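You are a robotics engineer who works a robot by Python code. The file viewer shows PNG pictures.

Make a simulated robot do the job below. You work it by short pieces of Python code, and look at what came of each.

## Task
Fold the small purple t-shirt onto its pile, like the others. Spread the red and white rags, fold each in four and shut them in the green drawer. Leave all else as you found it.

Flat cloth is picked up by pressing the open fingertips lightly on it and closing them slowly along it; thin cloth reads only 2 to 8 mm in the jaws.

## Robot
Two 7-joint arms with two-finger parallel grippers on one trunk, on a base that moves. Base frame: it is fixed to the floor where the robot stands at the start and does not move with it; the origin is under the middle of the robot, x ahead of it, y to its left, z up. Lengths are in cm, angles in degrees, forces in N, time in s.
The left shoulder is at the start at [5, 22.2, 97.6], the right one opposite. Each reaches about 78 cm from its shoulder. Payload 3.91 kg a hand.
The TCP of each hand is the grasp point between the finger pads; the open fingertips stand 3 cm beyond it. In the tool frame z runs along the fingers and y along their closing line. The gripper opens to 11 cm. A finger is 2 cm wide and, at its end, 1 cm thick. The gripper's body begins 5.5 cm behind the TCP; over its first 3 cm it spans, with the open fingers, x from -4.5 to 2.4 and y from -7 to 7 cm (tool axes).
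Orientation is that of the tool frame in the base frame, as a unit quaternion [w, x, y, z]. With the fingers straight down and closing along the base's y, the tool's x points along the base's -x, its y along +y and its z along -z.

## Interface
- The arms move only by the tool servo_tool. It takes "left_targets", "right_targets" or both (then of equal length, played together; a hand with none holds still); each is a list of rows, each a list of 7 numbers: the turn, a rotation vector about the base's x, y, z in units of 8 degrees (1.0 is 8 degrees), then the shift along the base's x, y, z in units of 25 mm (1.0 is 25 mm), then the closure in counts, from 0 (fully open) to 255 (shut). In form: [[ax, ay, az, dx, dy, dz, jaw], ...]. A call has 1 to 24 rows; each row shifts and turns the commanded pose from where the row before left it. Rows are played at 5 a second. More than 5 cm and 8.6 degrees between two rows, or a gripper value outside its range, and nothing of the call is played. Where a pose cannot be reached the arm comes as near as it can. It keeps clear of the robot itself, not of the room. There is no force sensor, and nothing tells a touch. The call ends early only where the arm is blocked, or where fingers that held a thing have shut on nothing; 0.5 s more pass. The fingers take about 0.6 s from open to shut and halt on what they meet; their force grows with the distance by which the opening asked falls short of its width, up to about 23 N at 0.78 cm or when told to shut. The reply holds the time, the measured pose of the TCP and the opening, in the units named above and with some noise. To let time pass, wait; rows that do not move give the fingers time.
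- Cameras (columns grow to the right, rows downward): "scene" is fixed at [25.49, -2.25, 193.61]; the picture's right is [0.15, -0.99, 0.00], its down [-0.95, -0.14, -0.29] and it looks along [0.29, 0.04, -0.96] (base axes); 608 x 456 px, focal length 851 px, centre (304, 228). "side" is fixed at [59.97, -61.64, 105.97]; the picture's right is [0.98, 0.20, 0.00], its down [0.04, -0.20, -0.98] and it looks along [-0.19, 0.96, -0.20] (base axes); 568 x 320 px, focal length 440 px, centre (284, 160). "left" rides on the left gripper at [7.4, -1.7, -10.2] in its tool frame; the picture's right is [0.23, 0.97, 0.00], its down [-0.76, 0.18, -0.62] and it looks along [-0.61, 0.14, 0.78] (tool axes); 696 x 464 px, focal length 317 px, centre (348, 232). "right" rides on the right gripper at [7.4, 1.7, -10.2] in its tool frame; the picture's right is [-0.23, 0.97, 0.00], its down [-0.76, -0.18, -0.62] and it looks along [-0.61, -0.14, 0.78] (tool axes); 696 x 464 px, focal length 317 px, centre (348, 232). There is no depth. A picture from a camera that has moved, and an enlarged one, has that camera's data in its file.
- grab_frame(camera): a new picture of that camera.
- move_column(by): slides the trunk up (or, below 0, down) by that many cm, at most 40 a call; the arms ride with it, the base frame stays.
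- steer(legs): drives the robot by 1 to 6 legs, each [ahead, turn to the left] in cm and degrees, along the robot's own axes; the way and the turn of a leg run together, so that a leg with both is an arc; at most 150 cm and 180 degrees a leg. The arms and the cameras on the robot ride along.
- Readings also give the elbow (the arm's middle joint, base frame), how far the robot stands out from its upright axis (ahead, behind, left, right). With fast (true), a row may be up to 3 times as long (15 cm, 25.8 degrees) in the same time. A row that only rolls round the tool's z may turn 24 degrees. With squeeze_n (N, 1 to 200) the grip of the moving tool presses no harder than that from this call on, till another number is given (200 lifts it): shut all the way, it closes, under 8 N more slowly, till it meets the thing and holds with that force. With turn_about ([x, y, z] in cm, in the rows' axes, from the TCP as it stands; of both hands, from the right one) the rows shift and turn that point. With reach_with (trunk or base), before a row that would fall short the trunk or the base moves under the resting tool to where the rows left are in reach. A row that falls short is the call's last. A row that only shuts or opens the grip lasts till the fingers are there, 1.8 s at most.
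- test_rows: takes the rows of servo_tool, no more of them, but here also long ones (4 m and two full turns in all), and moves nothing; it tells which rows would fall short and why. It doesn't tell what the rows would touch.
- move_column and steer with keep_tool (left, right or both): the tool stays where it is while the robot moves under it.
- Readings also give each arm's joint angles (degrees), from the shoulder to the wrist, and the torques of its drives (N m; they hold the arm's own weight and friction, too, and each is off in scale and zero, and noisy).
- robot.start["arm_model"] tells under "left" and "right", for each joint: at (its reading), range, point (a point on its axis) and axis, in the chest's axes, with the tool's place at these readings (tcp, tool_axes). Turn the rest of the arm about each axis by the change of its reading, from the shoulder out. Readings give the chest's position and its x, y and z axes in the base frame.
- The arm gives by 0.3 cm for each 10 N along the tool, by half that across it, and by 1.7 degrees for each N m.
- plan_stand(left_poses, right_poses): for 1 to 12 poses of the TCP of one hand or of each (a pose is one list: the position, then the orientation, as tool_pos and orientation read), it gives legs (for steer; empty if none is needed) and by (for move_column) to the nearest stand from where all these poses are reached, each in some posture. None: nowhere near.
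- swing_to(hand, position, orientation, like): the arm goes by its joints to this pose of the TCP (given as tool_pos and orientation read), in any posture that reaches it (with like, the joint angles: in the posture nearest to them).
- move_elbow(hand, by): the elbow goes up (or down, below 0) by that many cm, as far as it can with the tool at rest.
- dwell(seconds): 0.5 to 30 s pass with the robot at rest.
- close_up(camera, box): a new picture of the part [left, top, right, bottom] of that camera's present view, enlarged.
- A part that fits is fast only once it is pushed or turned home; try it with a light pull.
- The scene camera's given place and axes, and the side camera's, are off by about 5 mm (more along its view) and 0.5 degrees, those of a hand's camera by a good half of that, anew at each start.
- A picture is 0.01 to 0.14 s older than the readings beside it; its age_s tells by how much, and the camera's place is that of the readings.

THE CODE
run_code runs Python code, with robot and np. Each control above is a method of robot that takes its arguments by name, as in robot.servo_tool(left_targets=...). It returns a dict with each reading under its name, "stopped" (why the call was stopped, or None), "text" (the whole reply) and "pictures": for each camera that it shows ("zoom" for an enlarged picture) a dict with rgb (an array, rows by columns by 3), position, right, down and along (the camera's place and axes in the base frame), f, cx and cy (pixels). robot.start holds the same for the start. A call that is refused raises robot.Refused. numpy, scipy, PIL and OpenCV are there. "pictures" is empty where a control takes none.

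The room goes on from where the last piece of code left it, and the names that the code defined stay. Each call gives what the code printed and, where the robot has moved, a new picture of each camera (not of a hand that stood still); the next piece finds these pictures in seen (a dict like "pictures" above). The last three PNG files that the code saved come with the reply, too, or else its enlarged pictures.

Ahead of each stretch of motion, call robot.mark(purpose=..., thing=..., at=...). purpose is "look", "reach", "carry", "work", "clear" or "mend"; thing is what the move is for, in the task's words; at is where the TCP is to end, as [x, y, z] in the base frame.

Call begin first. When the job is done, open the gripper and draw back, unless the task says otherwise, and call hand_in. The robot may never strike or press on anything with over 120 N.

Request:
begin()

```text
The code runs in /workdir/runs/start0.
clock: 0.0
left_tool_pos: [46.52, 18.09, 95.99]
left_orientation: [0.0, 0.001, 1.0, 0.001]
left_grip_width: 10.99
left_joint angles: [121.6, 36.6, -103.0, 87.1, 114.6, -97.8, 49.1]
left_joint torques: [12.35, -0.49, 5.3, -1.81, -0.15, 0.13, -0.21]
left_elbow: [26.6, 38.4, 110.3]
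right_tool_pos: [32.72, -9.64, 103.75]
right_orientation: [0.0, 0.0, 1.0, 0.0]
right_grip_width: 10.99
right_joint angles: [139.1, 31.5, -98.5, 103.2, -45.4, 98.0, -108.3]
right_joint torques: [7.14, -0.58, 3.23, -4.19, 0.08, -0.07, 0.0]
right_elbow: [22.5, -36.1, 117.3]
trunk travel left (down, up): [-21.8, 26.5]
robot x, y, heading: [-0.08, -0.15, -0.1]
stands out: [51.0, 29.0, 45.0, 42.0]
chest position: [0.0, -0.0, 97.57]
chest axes: [[1.0, 0.0, 0.0], [0.0, 1.0, 0.0], [0.0, 0.0, 1.0]]
at 0 s; pictures: scene, right, left, side
```

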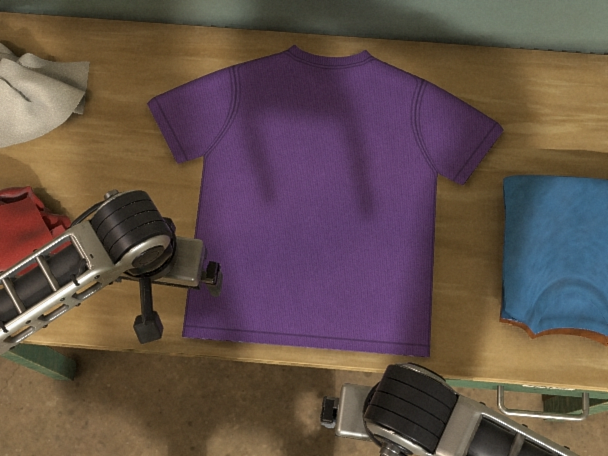

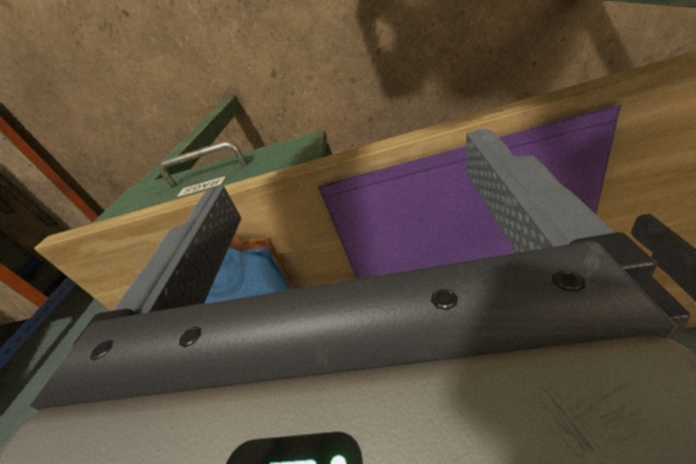

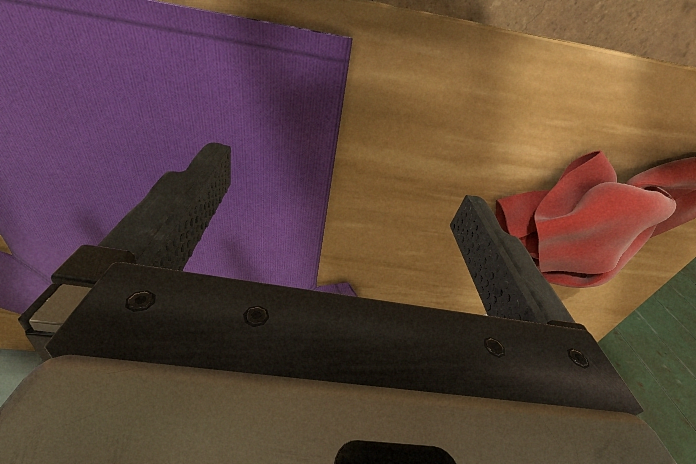

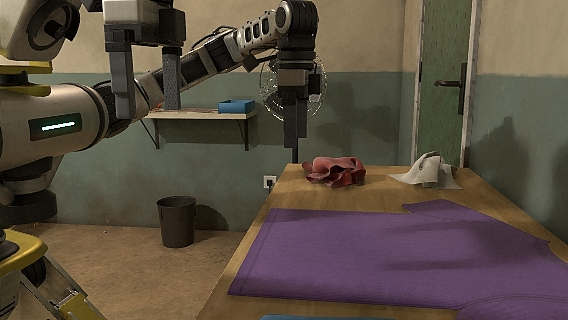

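```python
import numpy as np, cv2, json
from PIL import Image
s=robot.start
print(s.keys())
for k,v in s['pictures'].items():
    print(k,{a:(b if a!='rgb' else b.shape) for a,b in v.items()})
print(json.dumps(s['arm_model'],default=str))
def save(p,name,scale=1):
    im=Image.fromarray(np.asarray(p['rgb'] if isinstance(p,dict) else p).astype(np.uint8))
    if scale!=1: im=im.resize((int(im.width*scale),int(im.height*scale)),Image.LANCZOS)
    im.save(name)
save(s['pictures']['scene'],'a.png',2)
r=robot.close_up(camera='scene',box=[456,140,608,380])
print(r['text'])
save(r['pictures']['zoom'],'b.png')
save(s['pictures']['side'],'c.png',2)
```

```text
dict_keys(['stopped', 'text', 'clock', 'left_tool_pos', 'left_orientation', 'left_grip_width', 'left_joint angles', 'left_joint torques', 'left_elbow', 'right_tool_pos', 'right_orientation', 'right_grip_width', 'right_joint angles', 'right_joint torques', 'right_elbow', 'trunk travel left (down, up)', 'robot x, y, heading', 'stands out', 'chest position', 'chest axes', 'pictures', 'arm_model'])
scene {'position': array([ 25.49,  -2.25, 193.61]), 'right': array([ 0.1454, -0.9894,  0.    ]), 'down': array([-0.947 , -0.1391, -0.2896]), 'along': array([ 0.2865,  0.0421, -0.9572]), 'f': 850.9, 'cx': 304.0, 'cy': 228.0, 'age_s': 0.052, 'rgb': (456, 608, 3)}
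right {'position': array([ 25.28,  -7.89, 114.01]), 'right': array([ 2.251e-01,  9.743e-01, -5.000e-04]), 'down': array([ 0.7628, -0.176 ,  0.6223]), 'along': array([ 0.6062, -0.1405, -0.7828]), 'f': 317.0, 'cx': 348.0, 'cy': 232.0, 'age_s': 0.035, 'rgb': (464, 696, 3)}
left {'position': array([ 39.07,  16.39, 106.17]), 'right': array([-2.270e-01,  9.739e-01,  9.000e-04]), 'down': array([0.7618, 0.1769, 0.6233]), 'along': array([ 0.6069,  0.1423, -0.782 ]), 'f': 317.0, 'cx': 348.0, 'cy': 232.0, 'age_s': 0.038, 'rgb': (464, 696, 3)}
side {'position': array([ 59.97, -61.64, 105.97]), 'right': array([0.9803, 0.1974, 0.    ]), 'down': array([ 0.0401, -0.199 , -0.9792]), 'along': array([-0.1933,  0.9599, -0.203 ]), 'f': 439.6, 'cx': 284.0, 'cy': 160.0, 'age_s': 0.088, 'rgb': (320, 568, 3)}
{"left": {"at": [121.57, 36.61, -102.98, 87.07, 114.61, -97.76, 49.14], "range": [[-66.0, 170.0], [-23.0, 147.0], [-147.0, 147.0], [2.0, 144.0], [-164.0, 164.0], [-115.0, 115.0], [-172.0, 172.0]], "point": [[5.0, 15.78, 0.0], [5.0, 22.22, 0.0], [11.11, 27.55, 3.75], [26.58, 38.41, 12.73], [33.84, 32.76, 14.8], [46.51, 18.06, 17.42], [46.52, 18.07, 11.92]], "axis": [[0.0, -1.0, 0.0], [-0.5235, 0.0, 0.852], [-0.6839, -0.5964, -0.4202], [0.396, 0.1803, -0.9004], [-0.6469, 0.7506, -0.1342], [-0.7574, -0.653, -0.0014], [-0.0005, -0.0015, 1.0]], "slides": [false, false, false, false, false, false, false], "tcp": [46.52, 18.09, -1.58], "tool_axes": [[-1.0, 0.0016, -0.0005], [0.0016, 1.0, 0.0015], [0.0005, 0.0015, -1.0]]}, "right": {"at": [139.14, 31.52, -98.48, 103.23, -45.4, 98.0, -108.31], "range": [[-66.0, 170.0], [-23.0, 147.0], [-147.0, 147.0], [2.0, 144.0], [-164.0, 164.0], [-115.0, 115.0], [-172.0, 172.0]], "point": [[5.0, -15.78, 0.0], [5.0, -22.22, 0.0], [9.98, -26.89, 5.76], [22.5, -36.1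, 19.78], [26.65, -28.06, 22.45], [32.72, -9.65, 25.18], [32.72, -9.65, 19.68]], "axis": [[0.0, -1.0, 0.0], [0.7563, 0.0, -0.6542], [0.5576, -0.5229, 0.6447], [-0.6976, 0.1257, 0.7054], [0.3103, 0.9404, 0.1393], [-0.9496, 0.3133, 0.0004], [-0.0004, 0.0003, -1.0]], "slides": [false, false, false, false, false, false, false], "tcp": [32.72, -9.64, 6.18], "tool_axes": [[-1.0, -0.0008, 0.0004], [-0.0008, 1.0, 0.0003], [-0.0004, 0.0003, -1.0]]}}
1.90 times; it has an f, cx and cy of its own
at 0 s; pictures: a.png, b.png, c.png
```

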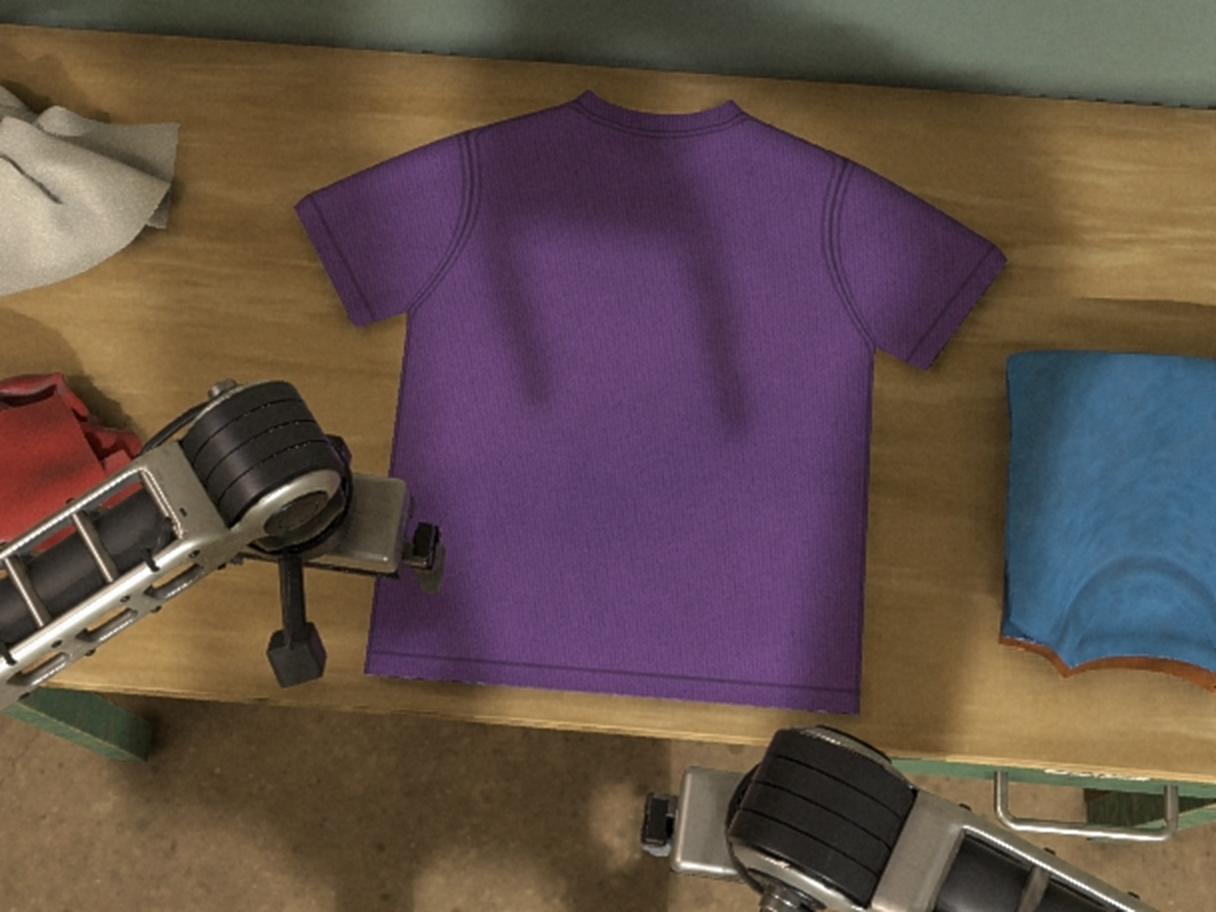

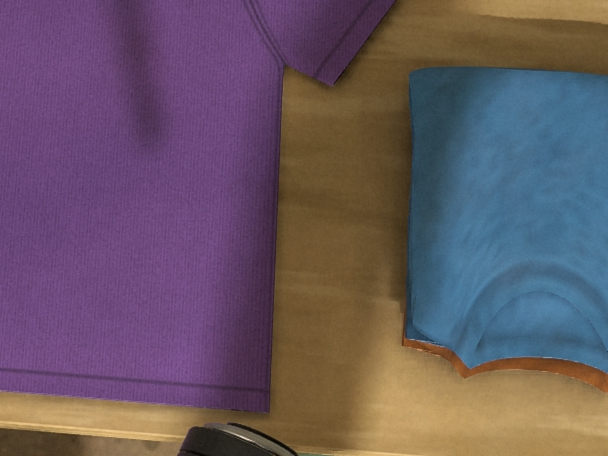

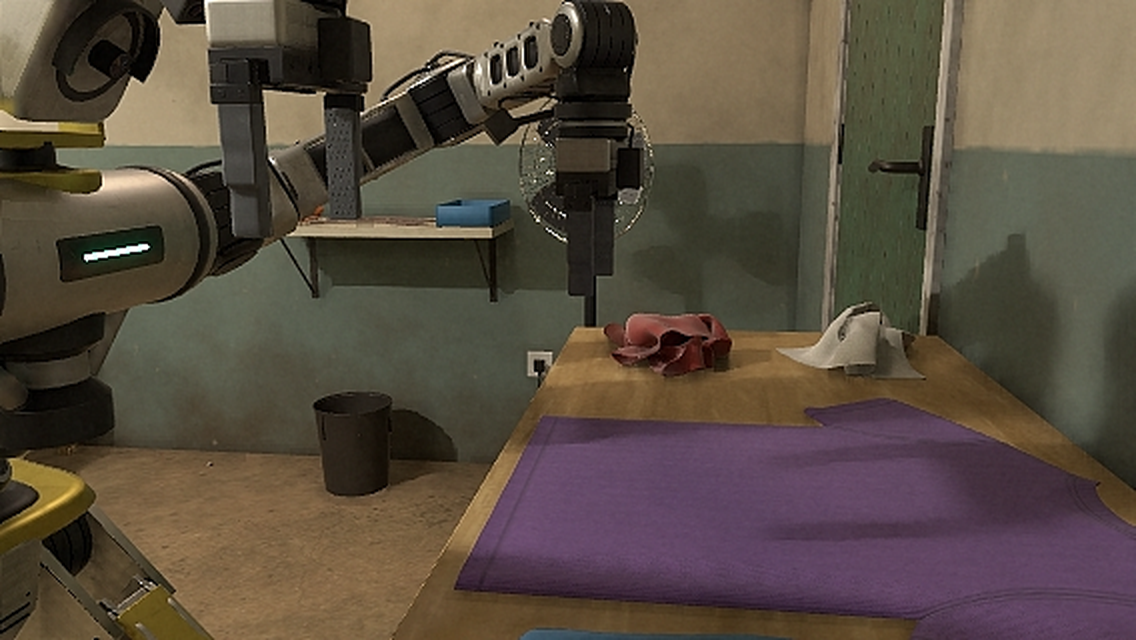

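```python
def ray(p,u,v):
    d=np.array(p['along'])+np.array(p['right'])*(u-p['cx'])/p['f']+np.array(p['down'])*(v-p['cy'])/p['f']
    return np.array(p['position'],float),d/np.linalg.norm(d)
def onz(p,u,v,z):
    o,d=ray(p,u,v); return o+d*(z-o[2])/d[2]
def tri(*obs):
    A=np.zeros((3,3));b=np.zeros(3);rs=[]
    for p,u,v in obs:
        o,d=ray(p,u,v);M=np.eye(3)-np.outer(d,d);A+=M;b+=M@o;rs.append((o,M))
    x=np.linalg.solve(A,b)
    return x.round(2),[round(float(np.linalg.norm(M@(x-o))),2) for o,M in rs]
def proj(p,X):
    d=np.array(X,float)-p['position'];z=d@p['along']
    return np.array([p['cx']+p['f']*(d@p['right'])/z,p['cy']+p['f']*(d@p['down'])/z])
P0=s['pictures']
sc,sd,L,R=P0['scene'],P0['side'],P0['left'],P0['right']
print(tri((sc,182.5,336.5),(sd,272,208),(L,352,38),(R,620,105)))
print(tri((L,352,38),(R,620,105)))
print(tri((sc,182.5,336.5),(sd,272,208)))
print(tri((sc,429.5,357),(sd,227.5,294),(R,319,186)))
print(tri((sc,429.5,357),(sd,227.5,294)))
print(tri((sc,147.5,103.5),(sd,443,199)))
print(tri((sc,179,163),(sd,402,205)))
print(tri((sc,294,45),(sd,550,241)))
for b,n in [([0,0,152,260],'a'),([456,290,608,456],'b')]:
    r=robot.close_up(camera='scene',box=b); save(r['pictures']['zoom'],n+'.png',1.5)
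r=robot.close_up(camera='side',box=[280,130,480,220]); save(r['pictures']['zoom'],'c.png',2)
```

```text
(array([41.91, 17.18, 79.83]), [0.5, 0.16, 0.38, 0.4])
(array([41.99, 17.57, 79.56]), [0.26, 0.26])
(array([41.97, 16.65, 79.98]), [0.1, 0.1])
(array([ 44.03, -16.17,  79.81]), [0.31, 0.07, 0.3])
(array([ 44.11, -16.43,  80.04]), [0.03, 0.03])
(array([74.66, 27.99, 80.38]), [0.12, 0.12])
(array([66.24, 21.7 , 80.53]), [0.06, 0.06])
(array([87.33,  8.35, 80.24]), [0.03, 0.03])
at 0 s; pictures: a.png, b.png, c.png
```

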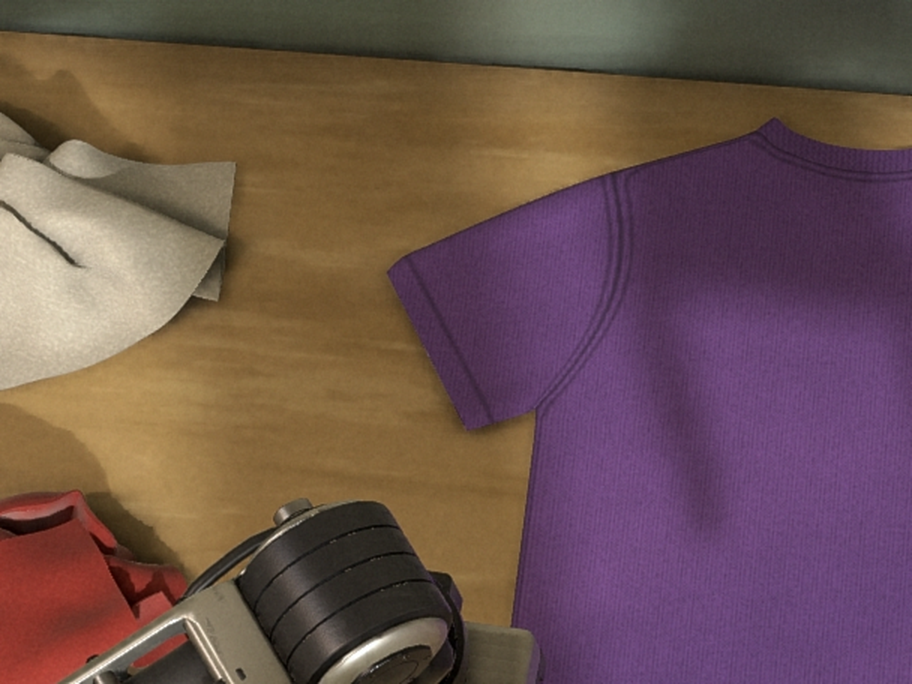

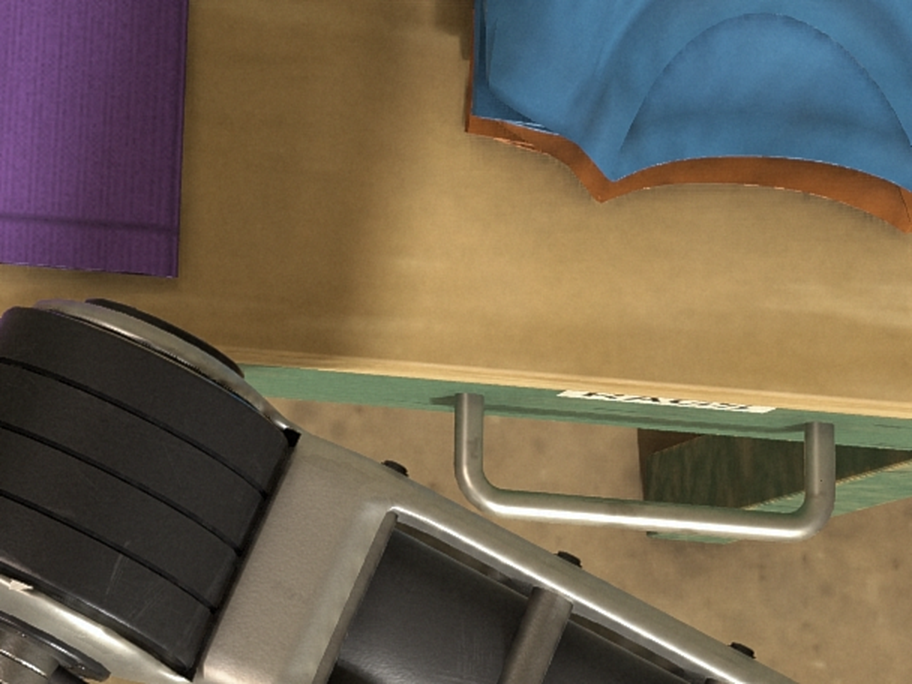

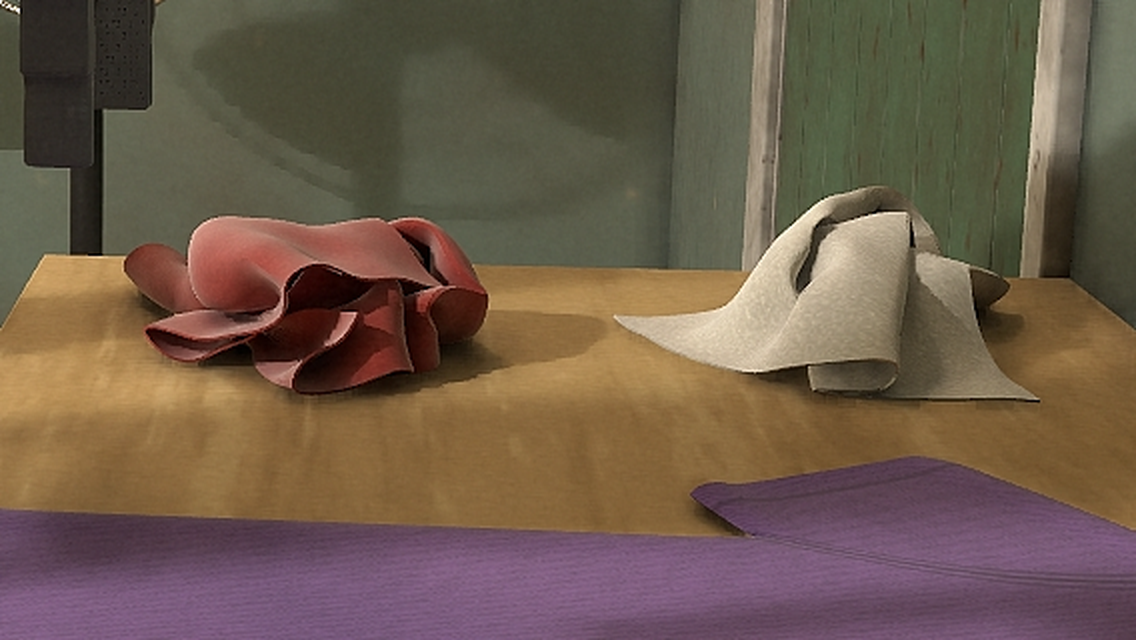

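```python
def topview(p,z=80,xr=(30,100),yr=(-60,70),k=8,grid=True):
    xs=np.arange(xr[1],xr[0],-1/k); ys=np.arange(yr[1],yr[0],-1/k)
    X,Y=np.meshgrid(xs,ys,indexing='ij')
    D=np.stack([X,Y,np.full_like(X,z)],-1)-p['position']
    Z=D@p['along']
    U=p['cx']+p['f']*(D@p['right'])/Z; V=p['cy']+p['f']*(D@p['down'])/Z
    U[Z<=0]=-10
    im=cv2.remap(np.ascontiguousarray(p['rgb']).astype(np.uint8),(U-0.5).astype(np.float32),(V-0.5).astype(np.float32),cv2.INTER_CUBIC)
    if grid:
        ov=im.copy()
        for x in range(int(np.ceil(xr[0]/5)*5),int(xr[1])+1,5):
            r_=int((xr[1]-x)*k); cv2.line(ov,(0,r_),(im.shape[1],r_),(255,255,255),1)
        for y in range(int(np.ceil(yr[0]/5)*5),int(yr[1])+1,5):
            c=int((yr[1]-y)*k); cv2.line(ov,(c,0),(c,im.shape[0]),(255,255,255),1)
        im=cv2.addWeighted(ov,0.25,im,0.75,0)
        for x in range(int(np.ceil(xr[0]/5)*5),int(xr[1])+1,5):
            cv2.putText(im,str(x),(2,int((xr[1]-x)*k)-2),0,0.4,(255,255,0),1)
        for y in range(int(np.ceil(yr[0]/5)*5),int(yr[1])+1,5):
            cv2.putText(im,str(y),(int((yr[1]-y)*k)+2,12),0,0.4,(255,255,0),1)
    return im
save(topview(sc,80,(30,100),(-50,55),11),'a.png')
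save(topview(R,80,(25,90),(-80,40),9),'b.png')
save(topview(L,80,(30,100),(-20,90),9),'c.png')
pts={'hemL':(182.5,336.5),'hemR':(429.5,357),'pitL':(204,157),'pitR':(437,174),'slLo':(147.5,103.5),'slLi':(179,163),'slRo':(503.5,129),'slRi':(463,184),'shL':(235,65),'shR':(424,79),'nkL':(294,45),'nkR':(366,50),'tb1':(0,12),'tb2':(608,54),'tf1':(50,346),'tf2':(608,389)}
for k_,v in pts.items(): print(k_,onz(sc,*v,80).round(1))
for k_,v in {'pileFL':(504,177),'pileFR':(608,179),'pileNL':(501,318),'neck':(535,333),'neckmid':(572,329)}.items(): print(k_,onz(sc,*v,82.5).round(1))
```

```text
hemL [42.1 16.7 80. ]
hemR [ 44.1 -16.4  80. ]
pitL [67.9 18.4 80. ]
pitR [ 70.2 -14.8  80. ]
slLo [75.  28.1 80. ]
slLi [66.5 21.8 80. ]
slRo [ 78.5 -23.6  80. ]
slRi [ 69.2 -18.6  80. ]
shL [83.  16.5 80. ]
shR [ 84.8 -11.4  80. ]
nkL [87.5  8.4 80. ]
nkR [88.2 -2.4 80. ]
tb1 [86.6 53.1 80. ]
tb2 [ 92.8 -38.   80. ]
tf1 [38.2 34.  80. ]
tf2 [ 43.4 -40.2  80. ]
pileFL [ 70.1 -23.8  82.5]
pileFR [ 71.9 -38.1  82.5]
pileNL [ 50.2 -24.9  82.5]
neck [ 48.9 -29.5  82.5]
neckmid [ 50.1 -34.3  82.5]
at 0 s; pictures: a.png, b.png, c.png
```

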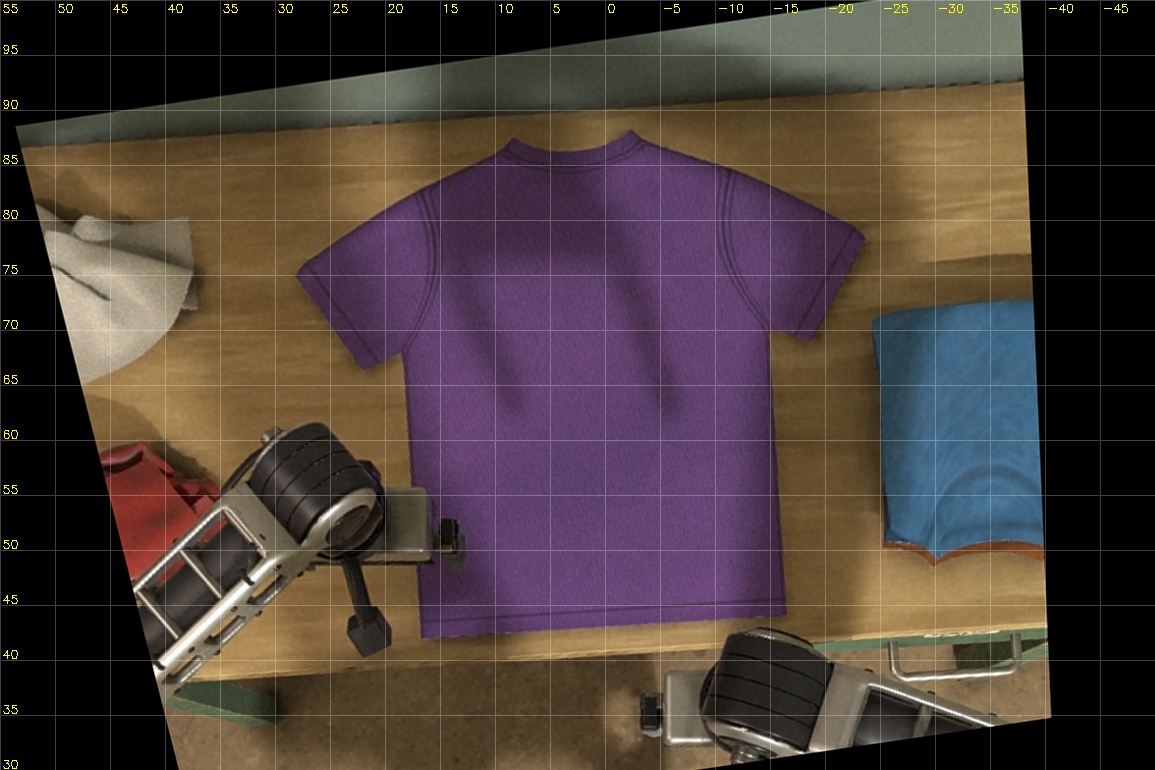

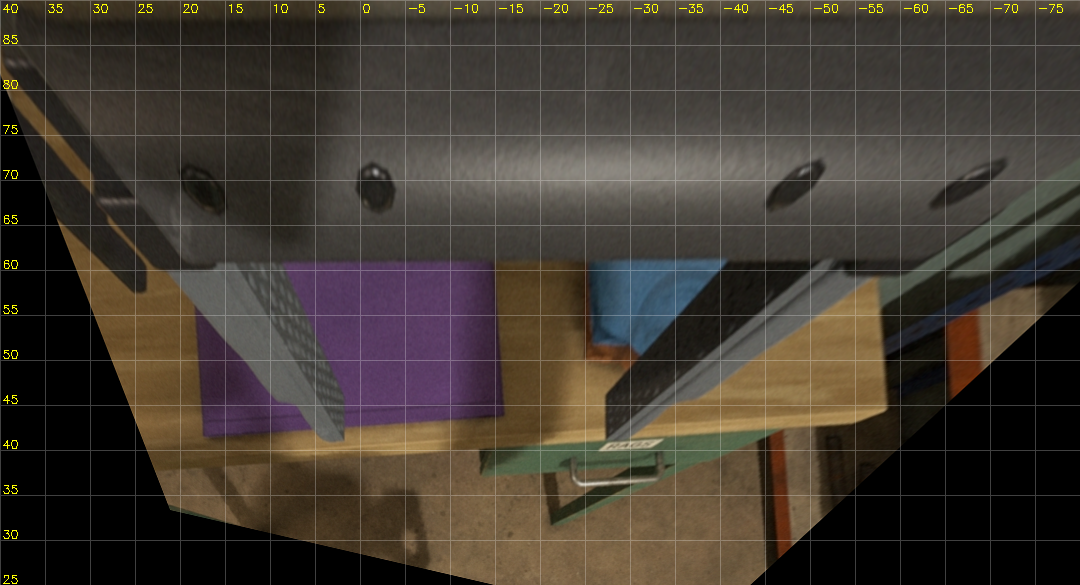

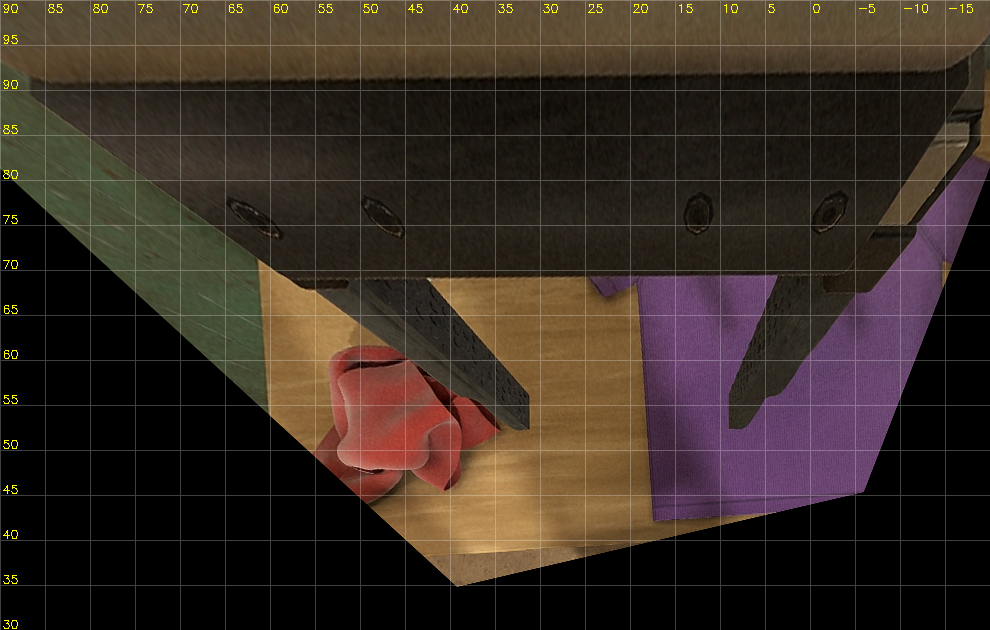

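```python
from scipy.spatial.transform import Rotation as Rot, Slerp
def q2R(q): return Rot.from_quat([q[1],q[2],q[3],q[0]])
def R2q(R_):
    q=R_.as_quat(); return [float(q[3]),float(q[0]),float(q[1]),float(q[2])]
RD=q2R([0,0,1,0])
def rz(a): return Rot.from_euler('z',a,degrees=True)
def rx(a): return Rot.from_euler('x',a,degrees=True)
def ry(a): return Rot.from_euler('y',a,degrees=True)
TH=3.6
O=np.array([43.1,0.15,0]); U=rz(TH).apply([1,0,0]); V=rz(TH).apply([0,1,0])
def S(u,v,z=80): return O+U*u+V*v+np.array([0,0,z])
def ori(yaw=0,fwd=0,left=0,th=None):
    # yaw about the vertical, then fingers leaned forward / to the left (shirt axes)
    return rz(TH if th is None else th)*rx(left)*ry(-fwd)*rz(yaw)*RD
def tcp(tip,R_): return np.array(tip)-3*R_.apply([0,0,1])
def pose(tip,R_): return [float(a) for a in tcp(tip,R_)]+R2q(R_)
print(ori(0,20).apply([0,0,1]),ori(0,0,20).apply([0,0,1]))
for f in (0,15,25):
    lp=[pose(S(33,22),ori(0,f)),pose(S(33,-2,81),ori(0,f)),pose(S(41,8),ori(0,f)),pose(S(3,-15.5),ori(90)),pose(S(3,8),ori(0))]
    rp=[pose(S(33,-22),ori(0,f)),pose(S(33,2,81),ori(0,f)),pose(S(41,-8),ori(0,f)),pose(S(3,15.5),ori(90)),pose(S(3,-8),ori(0))]
    print(f,robot.plan_stand(left_poses=lp,right_poses=rp)['text'])
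r=robot.close_up(camera='side',box=[0,150,300,320]); save(r['pictures']['zoom'],'a.png',2)
r=robot.close_up(camera='left',box=[480,130,696,300]); save(r['pictures']['zoom'],'b.png',1.5)
r=robot.close_up(camera='right',box=[20,70,360,300]); save(r['pictures']['zoom'],'c.png',1.5)
```

```text
[ 0.34134524  0.02147562 -0.93969262] [-0.02147562  0.34134524 -0.93969262]
0 legs: None
by: None
15 legs: [[22.5, 0.0]]
by: 0.0
25 legs: [[22.5, 0.0]]
by: 0.0
at 0 s; pictures: scene, side, a.png, b.png, c.png
```

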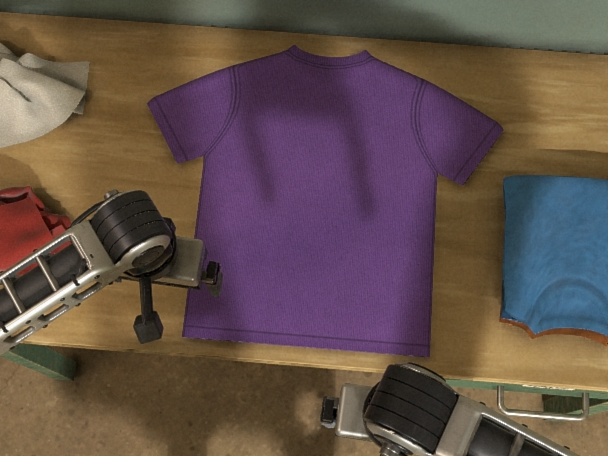

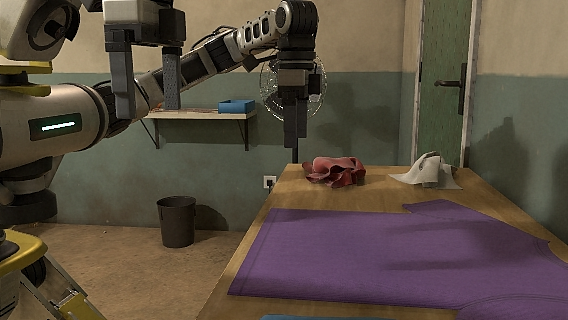

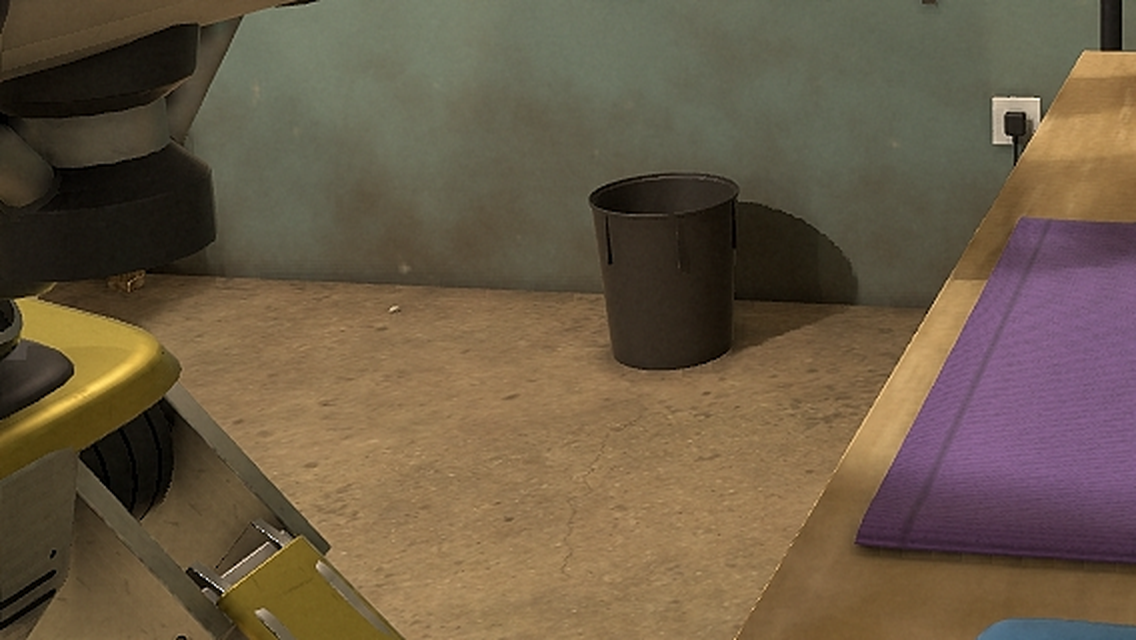

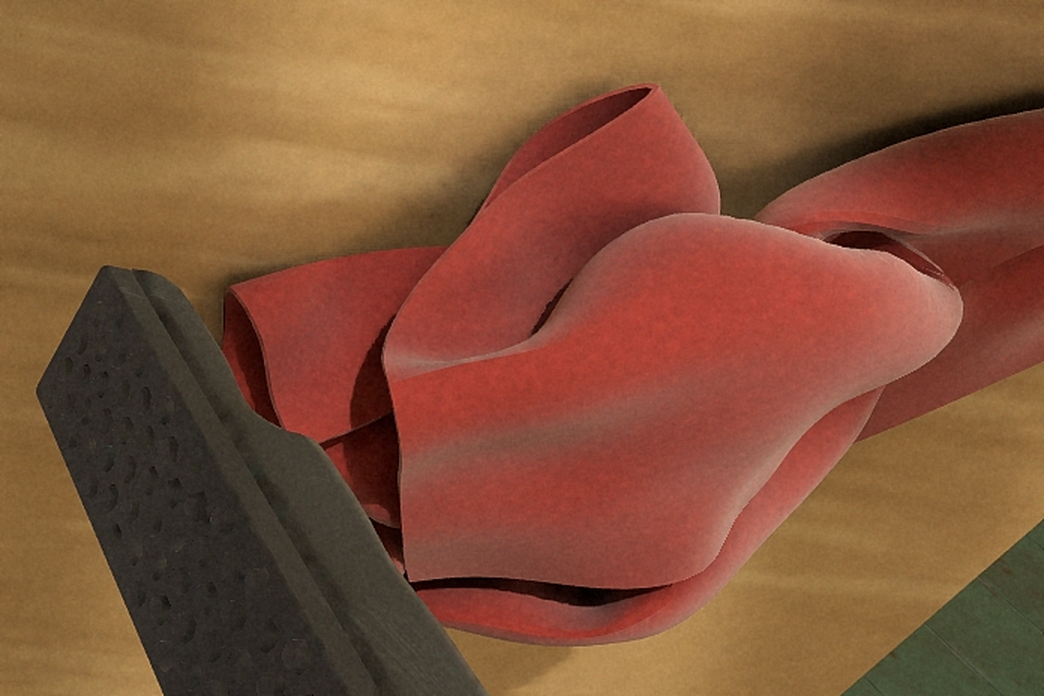

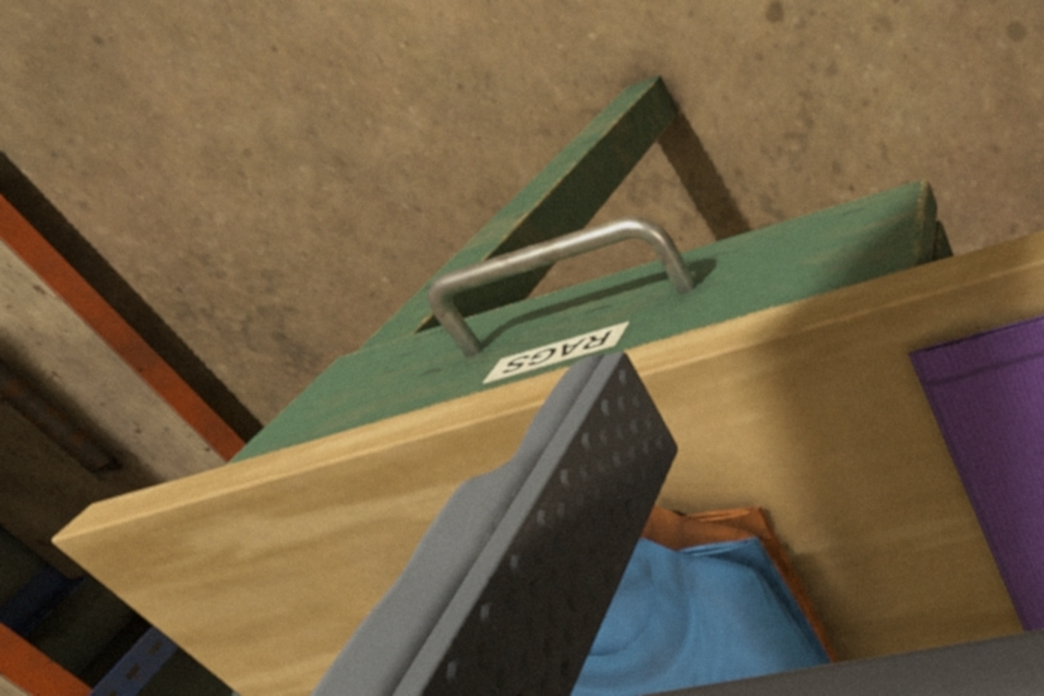

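```python
robot.mark(purpose='reach',thing='small purple t-shirt',at=[66.4,22.5,96.0])
r=robot.steer(legs=[[21.0,3.7]])
print(r['text'])
last=r
```

```text
clock: 1.9
left_tool_pos: [66.29, 21.54, 95.98]
left_orientation: [0.0, -0.03, 1.0, 0.001]
left_grip_width: 10.99
left_joint angles: [121.6, 36.6, -103.0, 87.1, 114.6, -97.8, 49.1]
left_joint torques: [12.55, -0.61, 5.47, -1.45, -0.2, 0.14, -0.22]
left_elbow: [45.1, 40.6, 110.3]
right_tool_pos: [54.22, -6.97, 103.72]
right_orientation: [0.0, -0.031, 1.0, 0.0]
right_grip_width: 10.99
right_joint angles: [139.1, 31.5, -98.5, 103.2, -45.4, 98.0, -108.3]
right_joint torques: [7.15, -0.3, 3.09, -3.94, 0.03, -0.1, 0.0]
right_elbow: [45.6, -34.0, 117.3]
trunk travel left (down, up): [-21.8, 26.5]
robot x, y, heading: [20.58, 0.25, 3.5]
stands out: [51.0, 29.0, 45.0, 42.0]
chest position: [20.98, 0.63, 97.57]
chest axes: [[0.9981, 0.0617, -0.0002], [-0.0617, 0.9981, 0.0], [0.0002, 0.0, 1.0]]
at 2 s; pictures: scene, right, left, side
```

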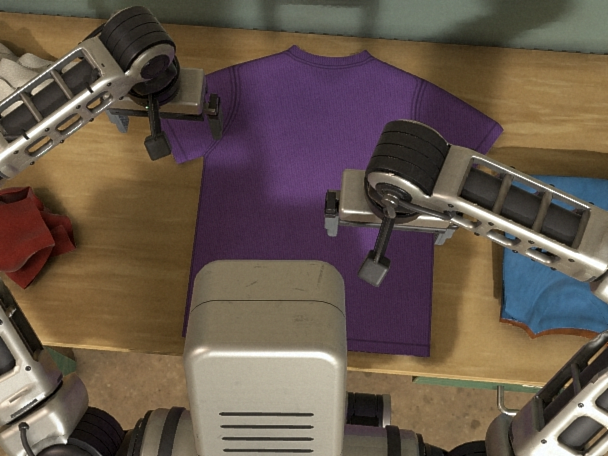

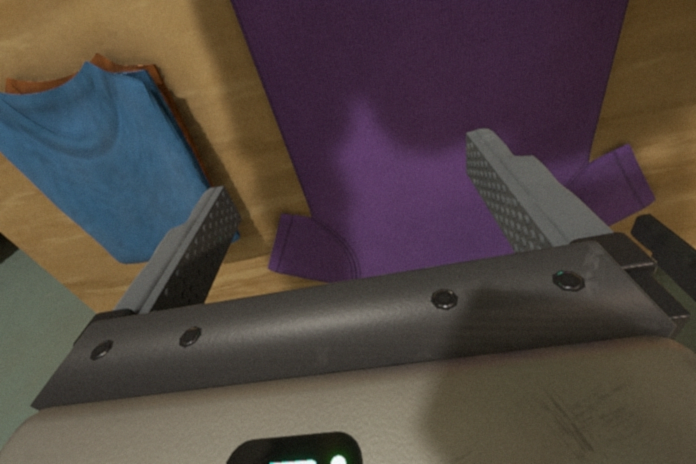

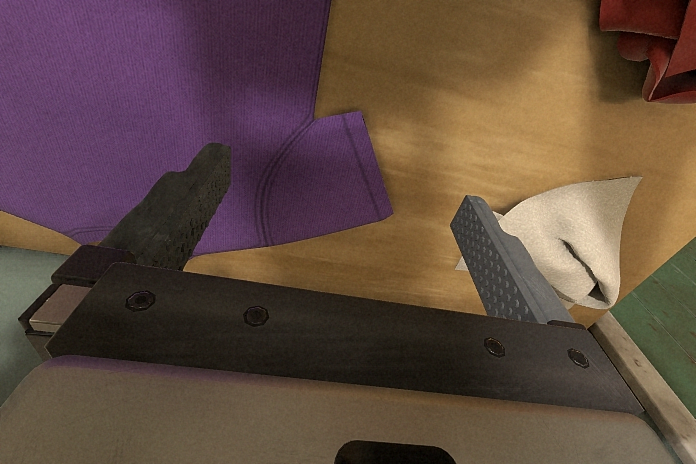

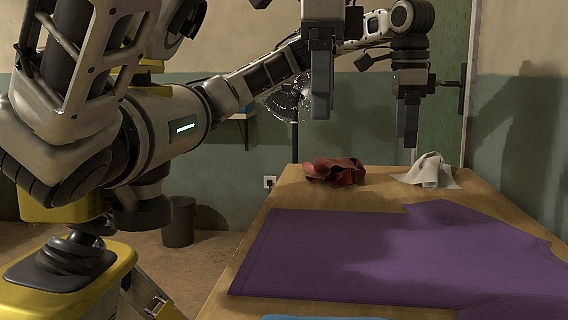

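```python
P1=dict(seen)
R1,L1=P1['right'],P1['left']
r=robot.close_up(camera='right',box=[0,40,300,300]); save(r['pictures']['zoom'],'a.png',1.5)
save(topview(R1,82.5,(40,85),(-55,-10),18),'b.png')
save(topview(L1,80,(55,95),(0,65),16),'c.png')
print(tri((sc,147.5,103.5),(sd,443,199),(L1,394,215),(R1,655,201)))
print(tri((L1,394,215),(R1,655,201)))
print(tri((sc,204,157),(L1,314,120),(L,317,287)))
print(tri((L1,314,120),(L,317,287)))
print(tri((sc,503.5,129),(R1,269,269)))
print(tri((sc,535,333),(R1,88,62)), tri((sc,535,338),(R1,98,54)), tri((sc,500,320),(R1,155,66),(R,272,239)))
```

```text
(array([74.74, 28.57, 80.39]), [0.55, 0.23, 0.58, 0.35])
(array([75.17, 29.25, 79.96]), [0.31, 0.31])
(array([68.19, 19.05, 80.16]), [0.67, 0.31, 0.37])
(array([68.32, 19.34, 80.28]), [0.03, 0.03])
(array([ 78.93, -23.58,  79.32]), [0.2, 0.2])
(array([ 48.68, -29.41,  82.69]), [0.18, 0.18]) (array([ 48.46, -30.05,  80.08]), [0.27, 0.27]) (array([ 50.27, -24.96,  80.23]), [0.36, 0.27, 0.43])
at 2 s; pictures: a.png, b.png, c.png
```

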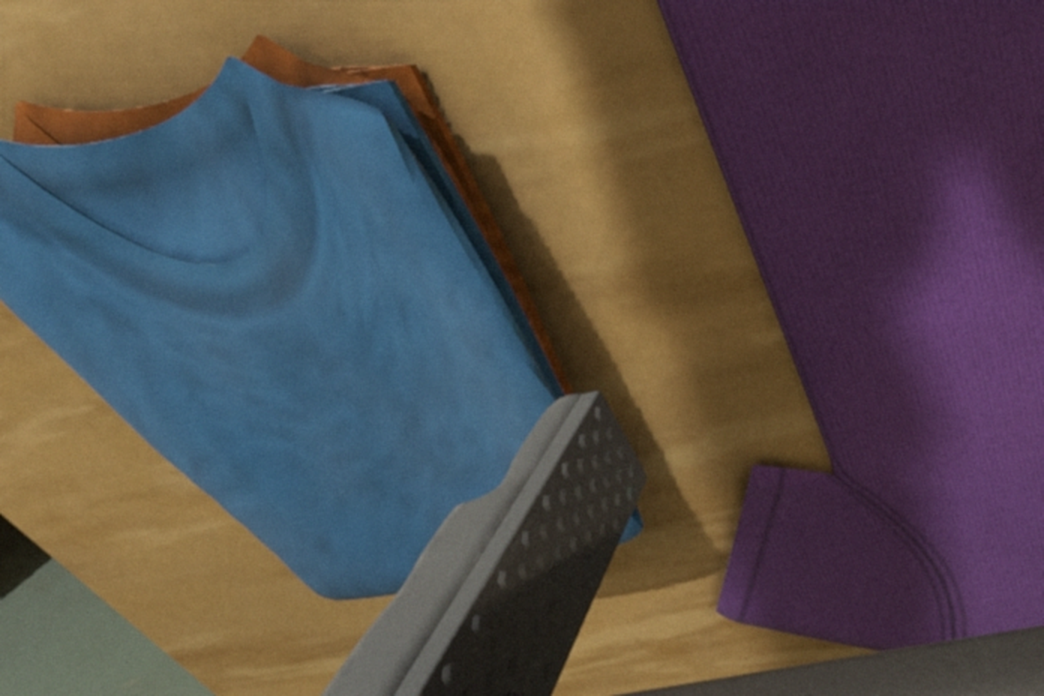

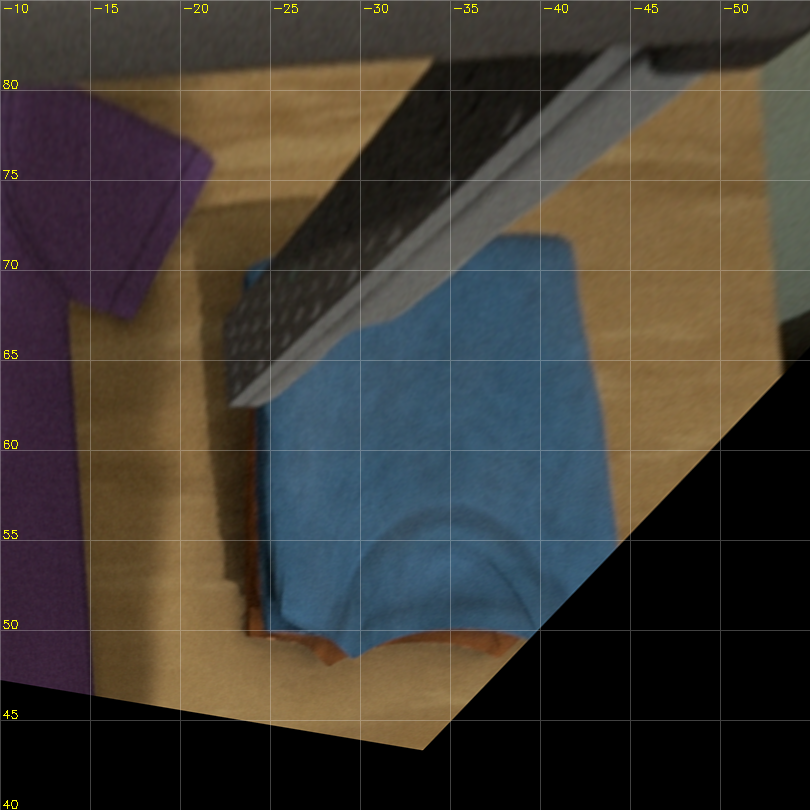

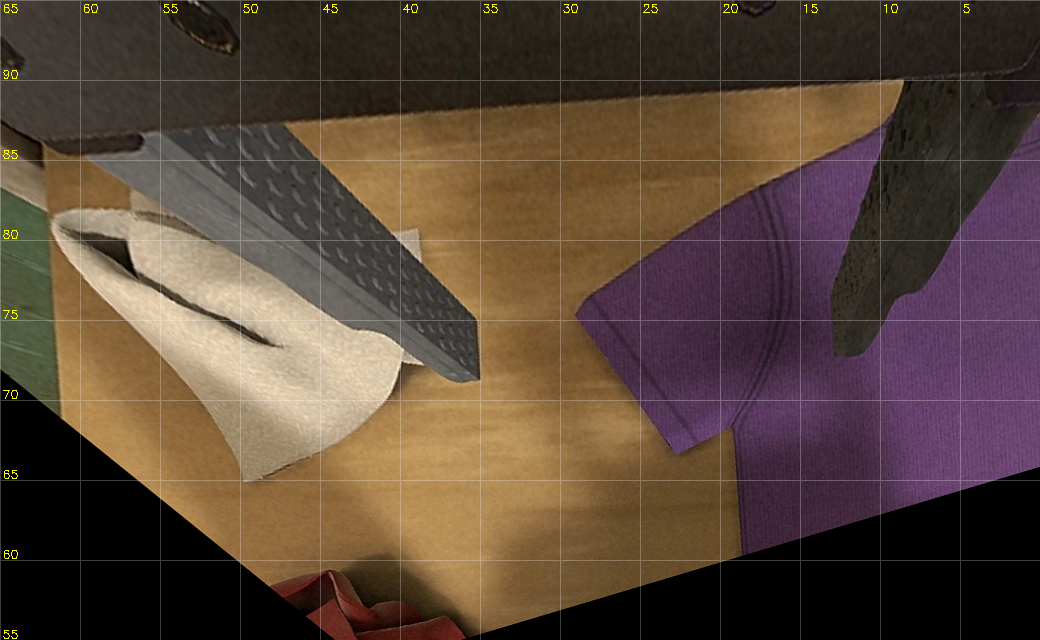

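```python
r=robot.close_up(camera='left',box=[290,95,420,235]); save(r['pictures']['zoom'],'a.png',1.5)
r=robot.close_up(camera='side',box=[215,265,315,320]); save(r['pictures']['zoom'],'b.png',2)
r=robot.close_up(camera='side',box=[440,265,568,320]); save(r['pictures']['zoom'],'c.png',2)
```

```text
at 2 s; pictures: a.png, b.png, c.png
```

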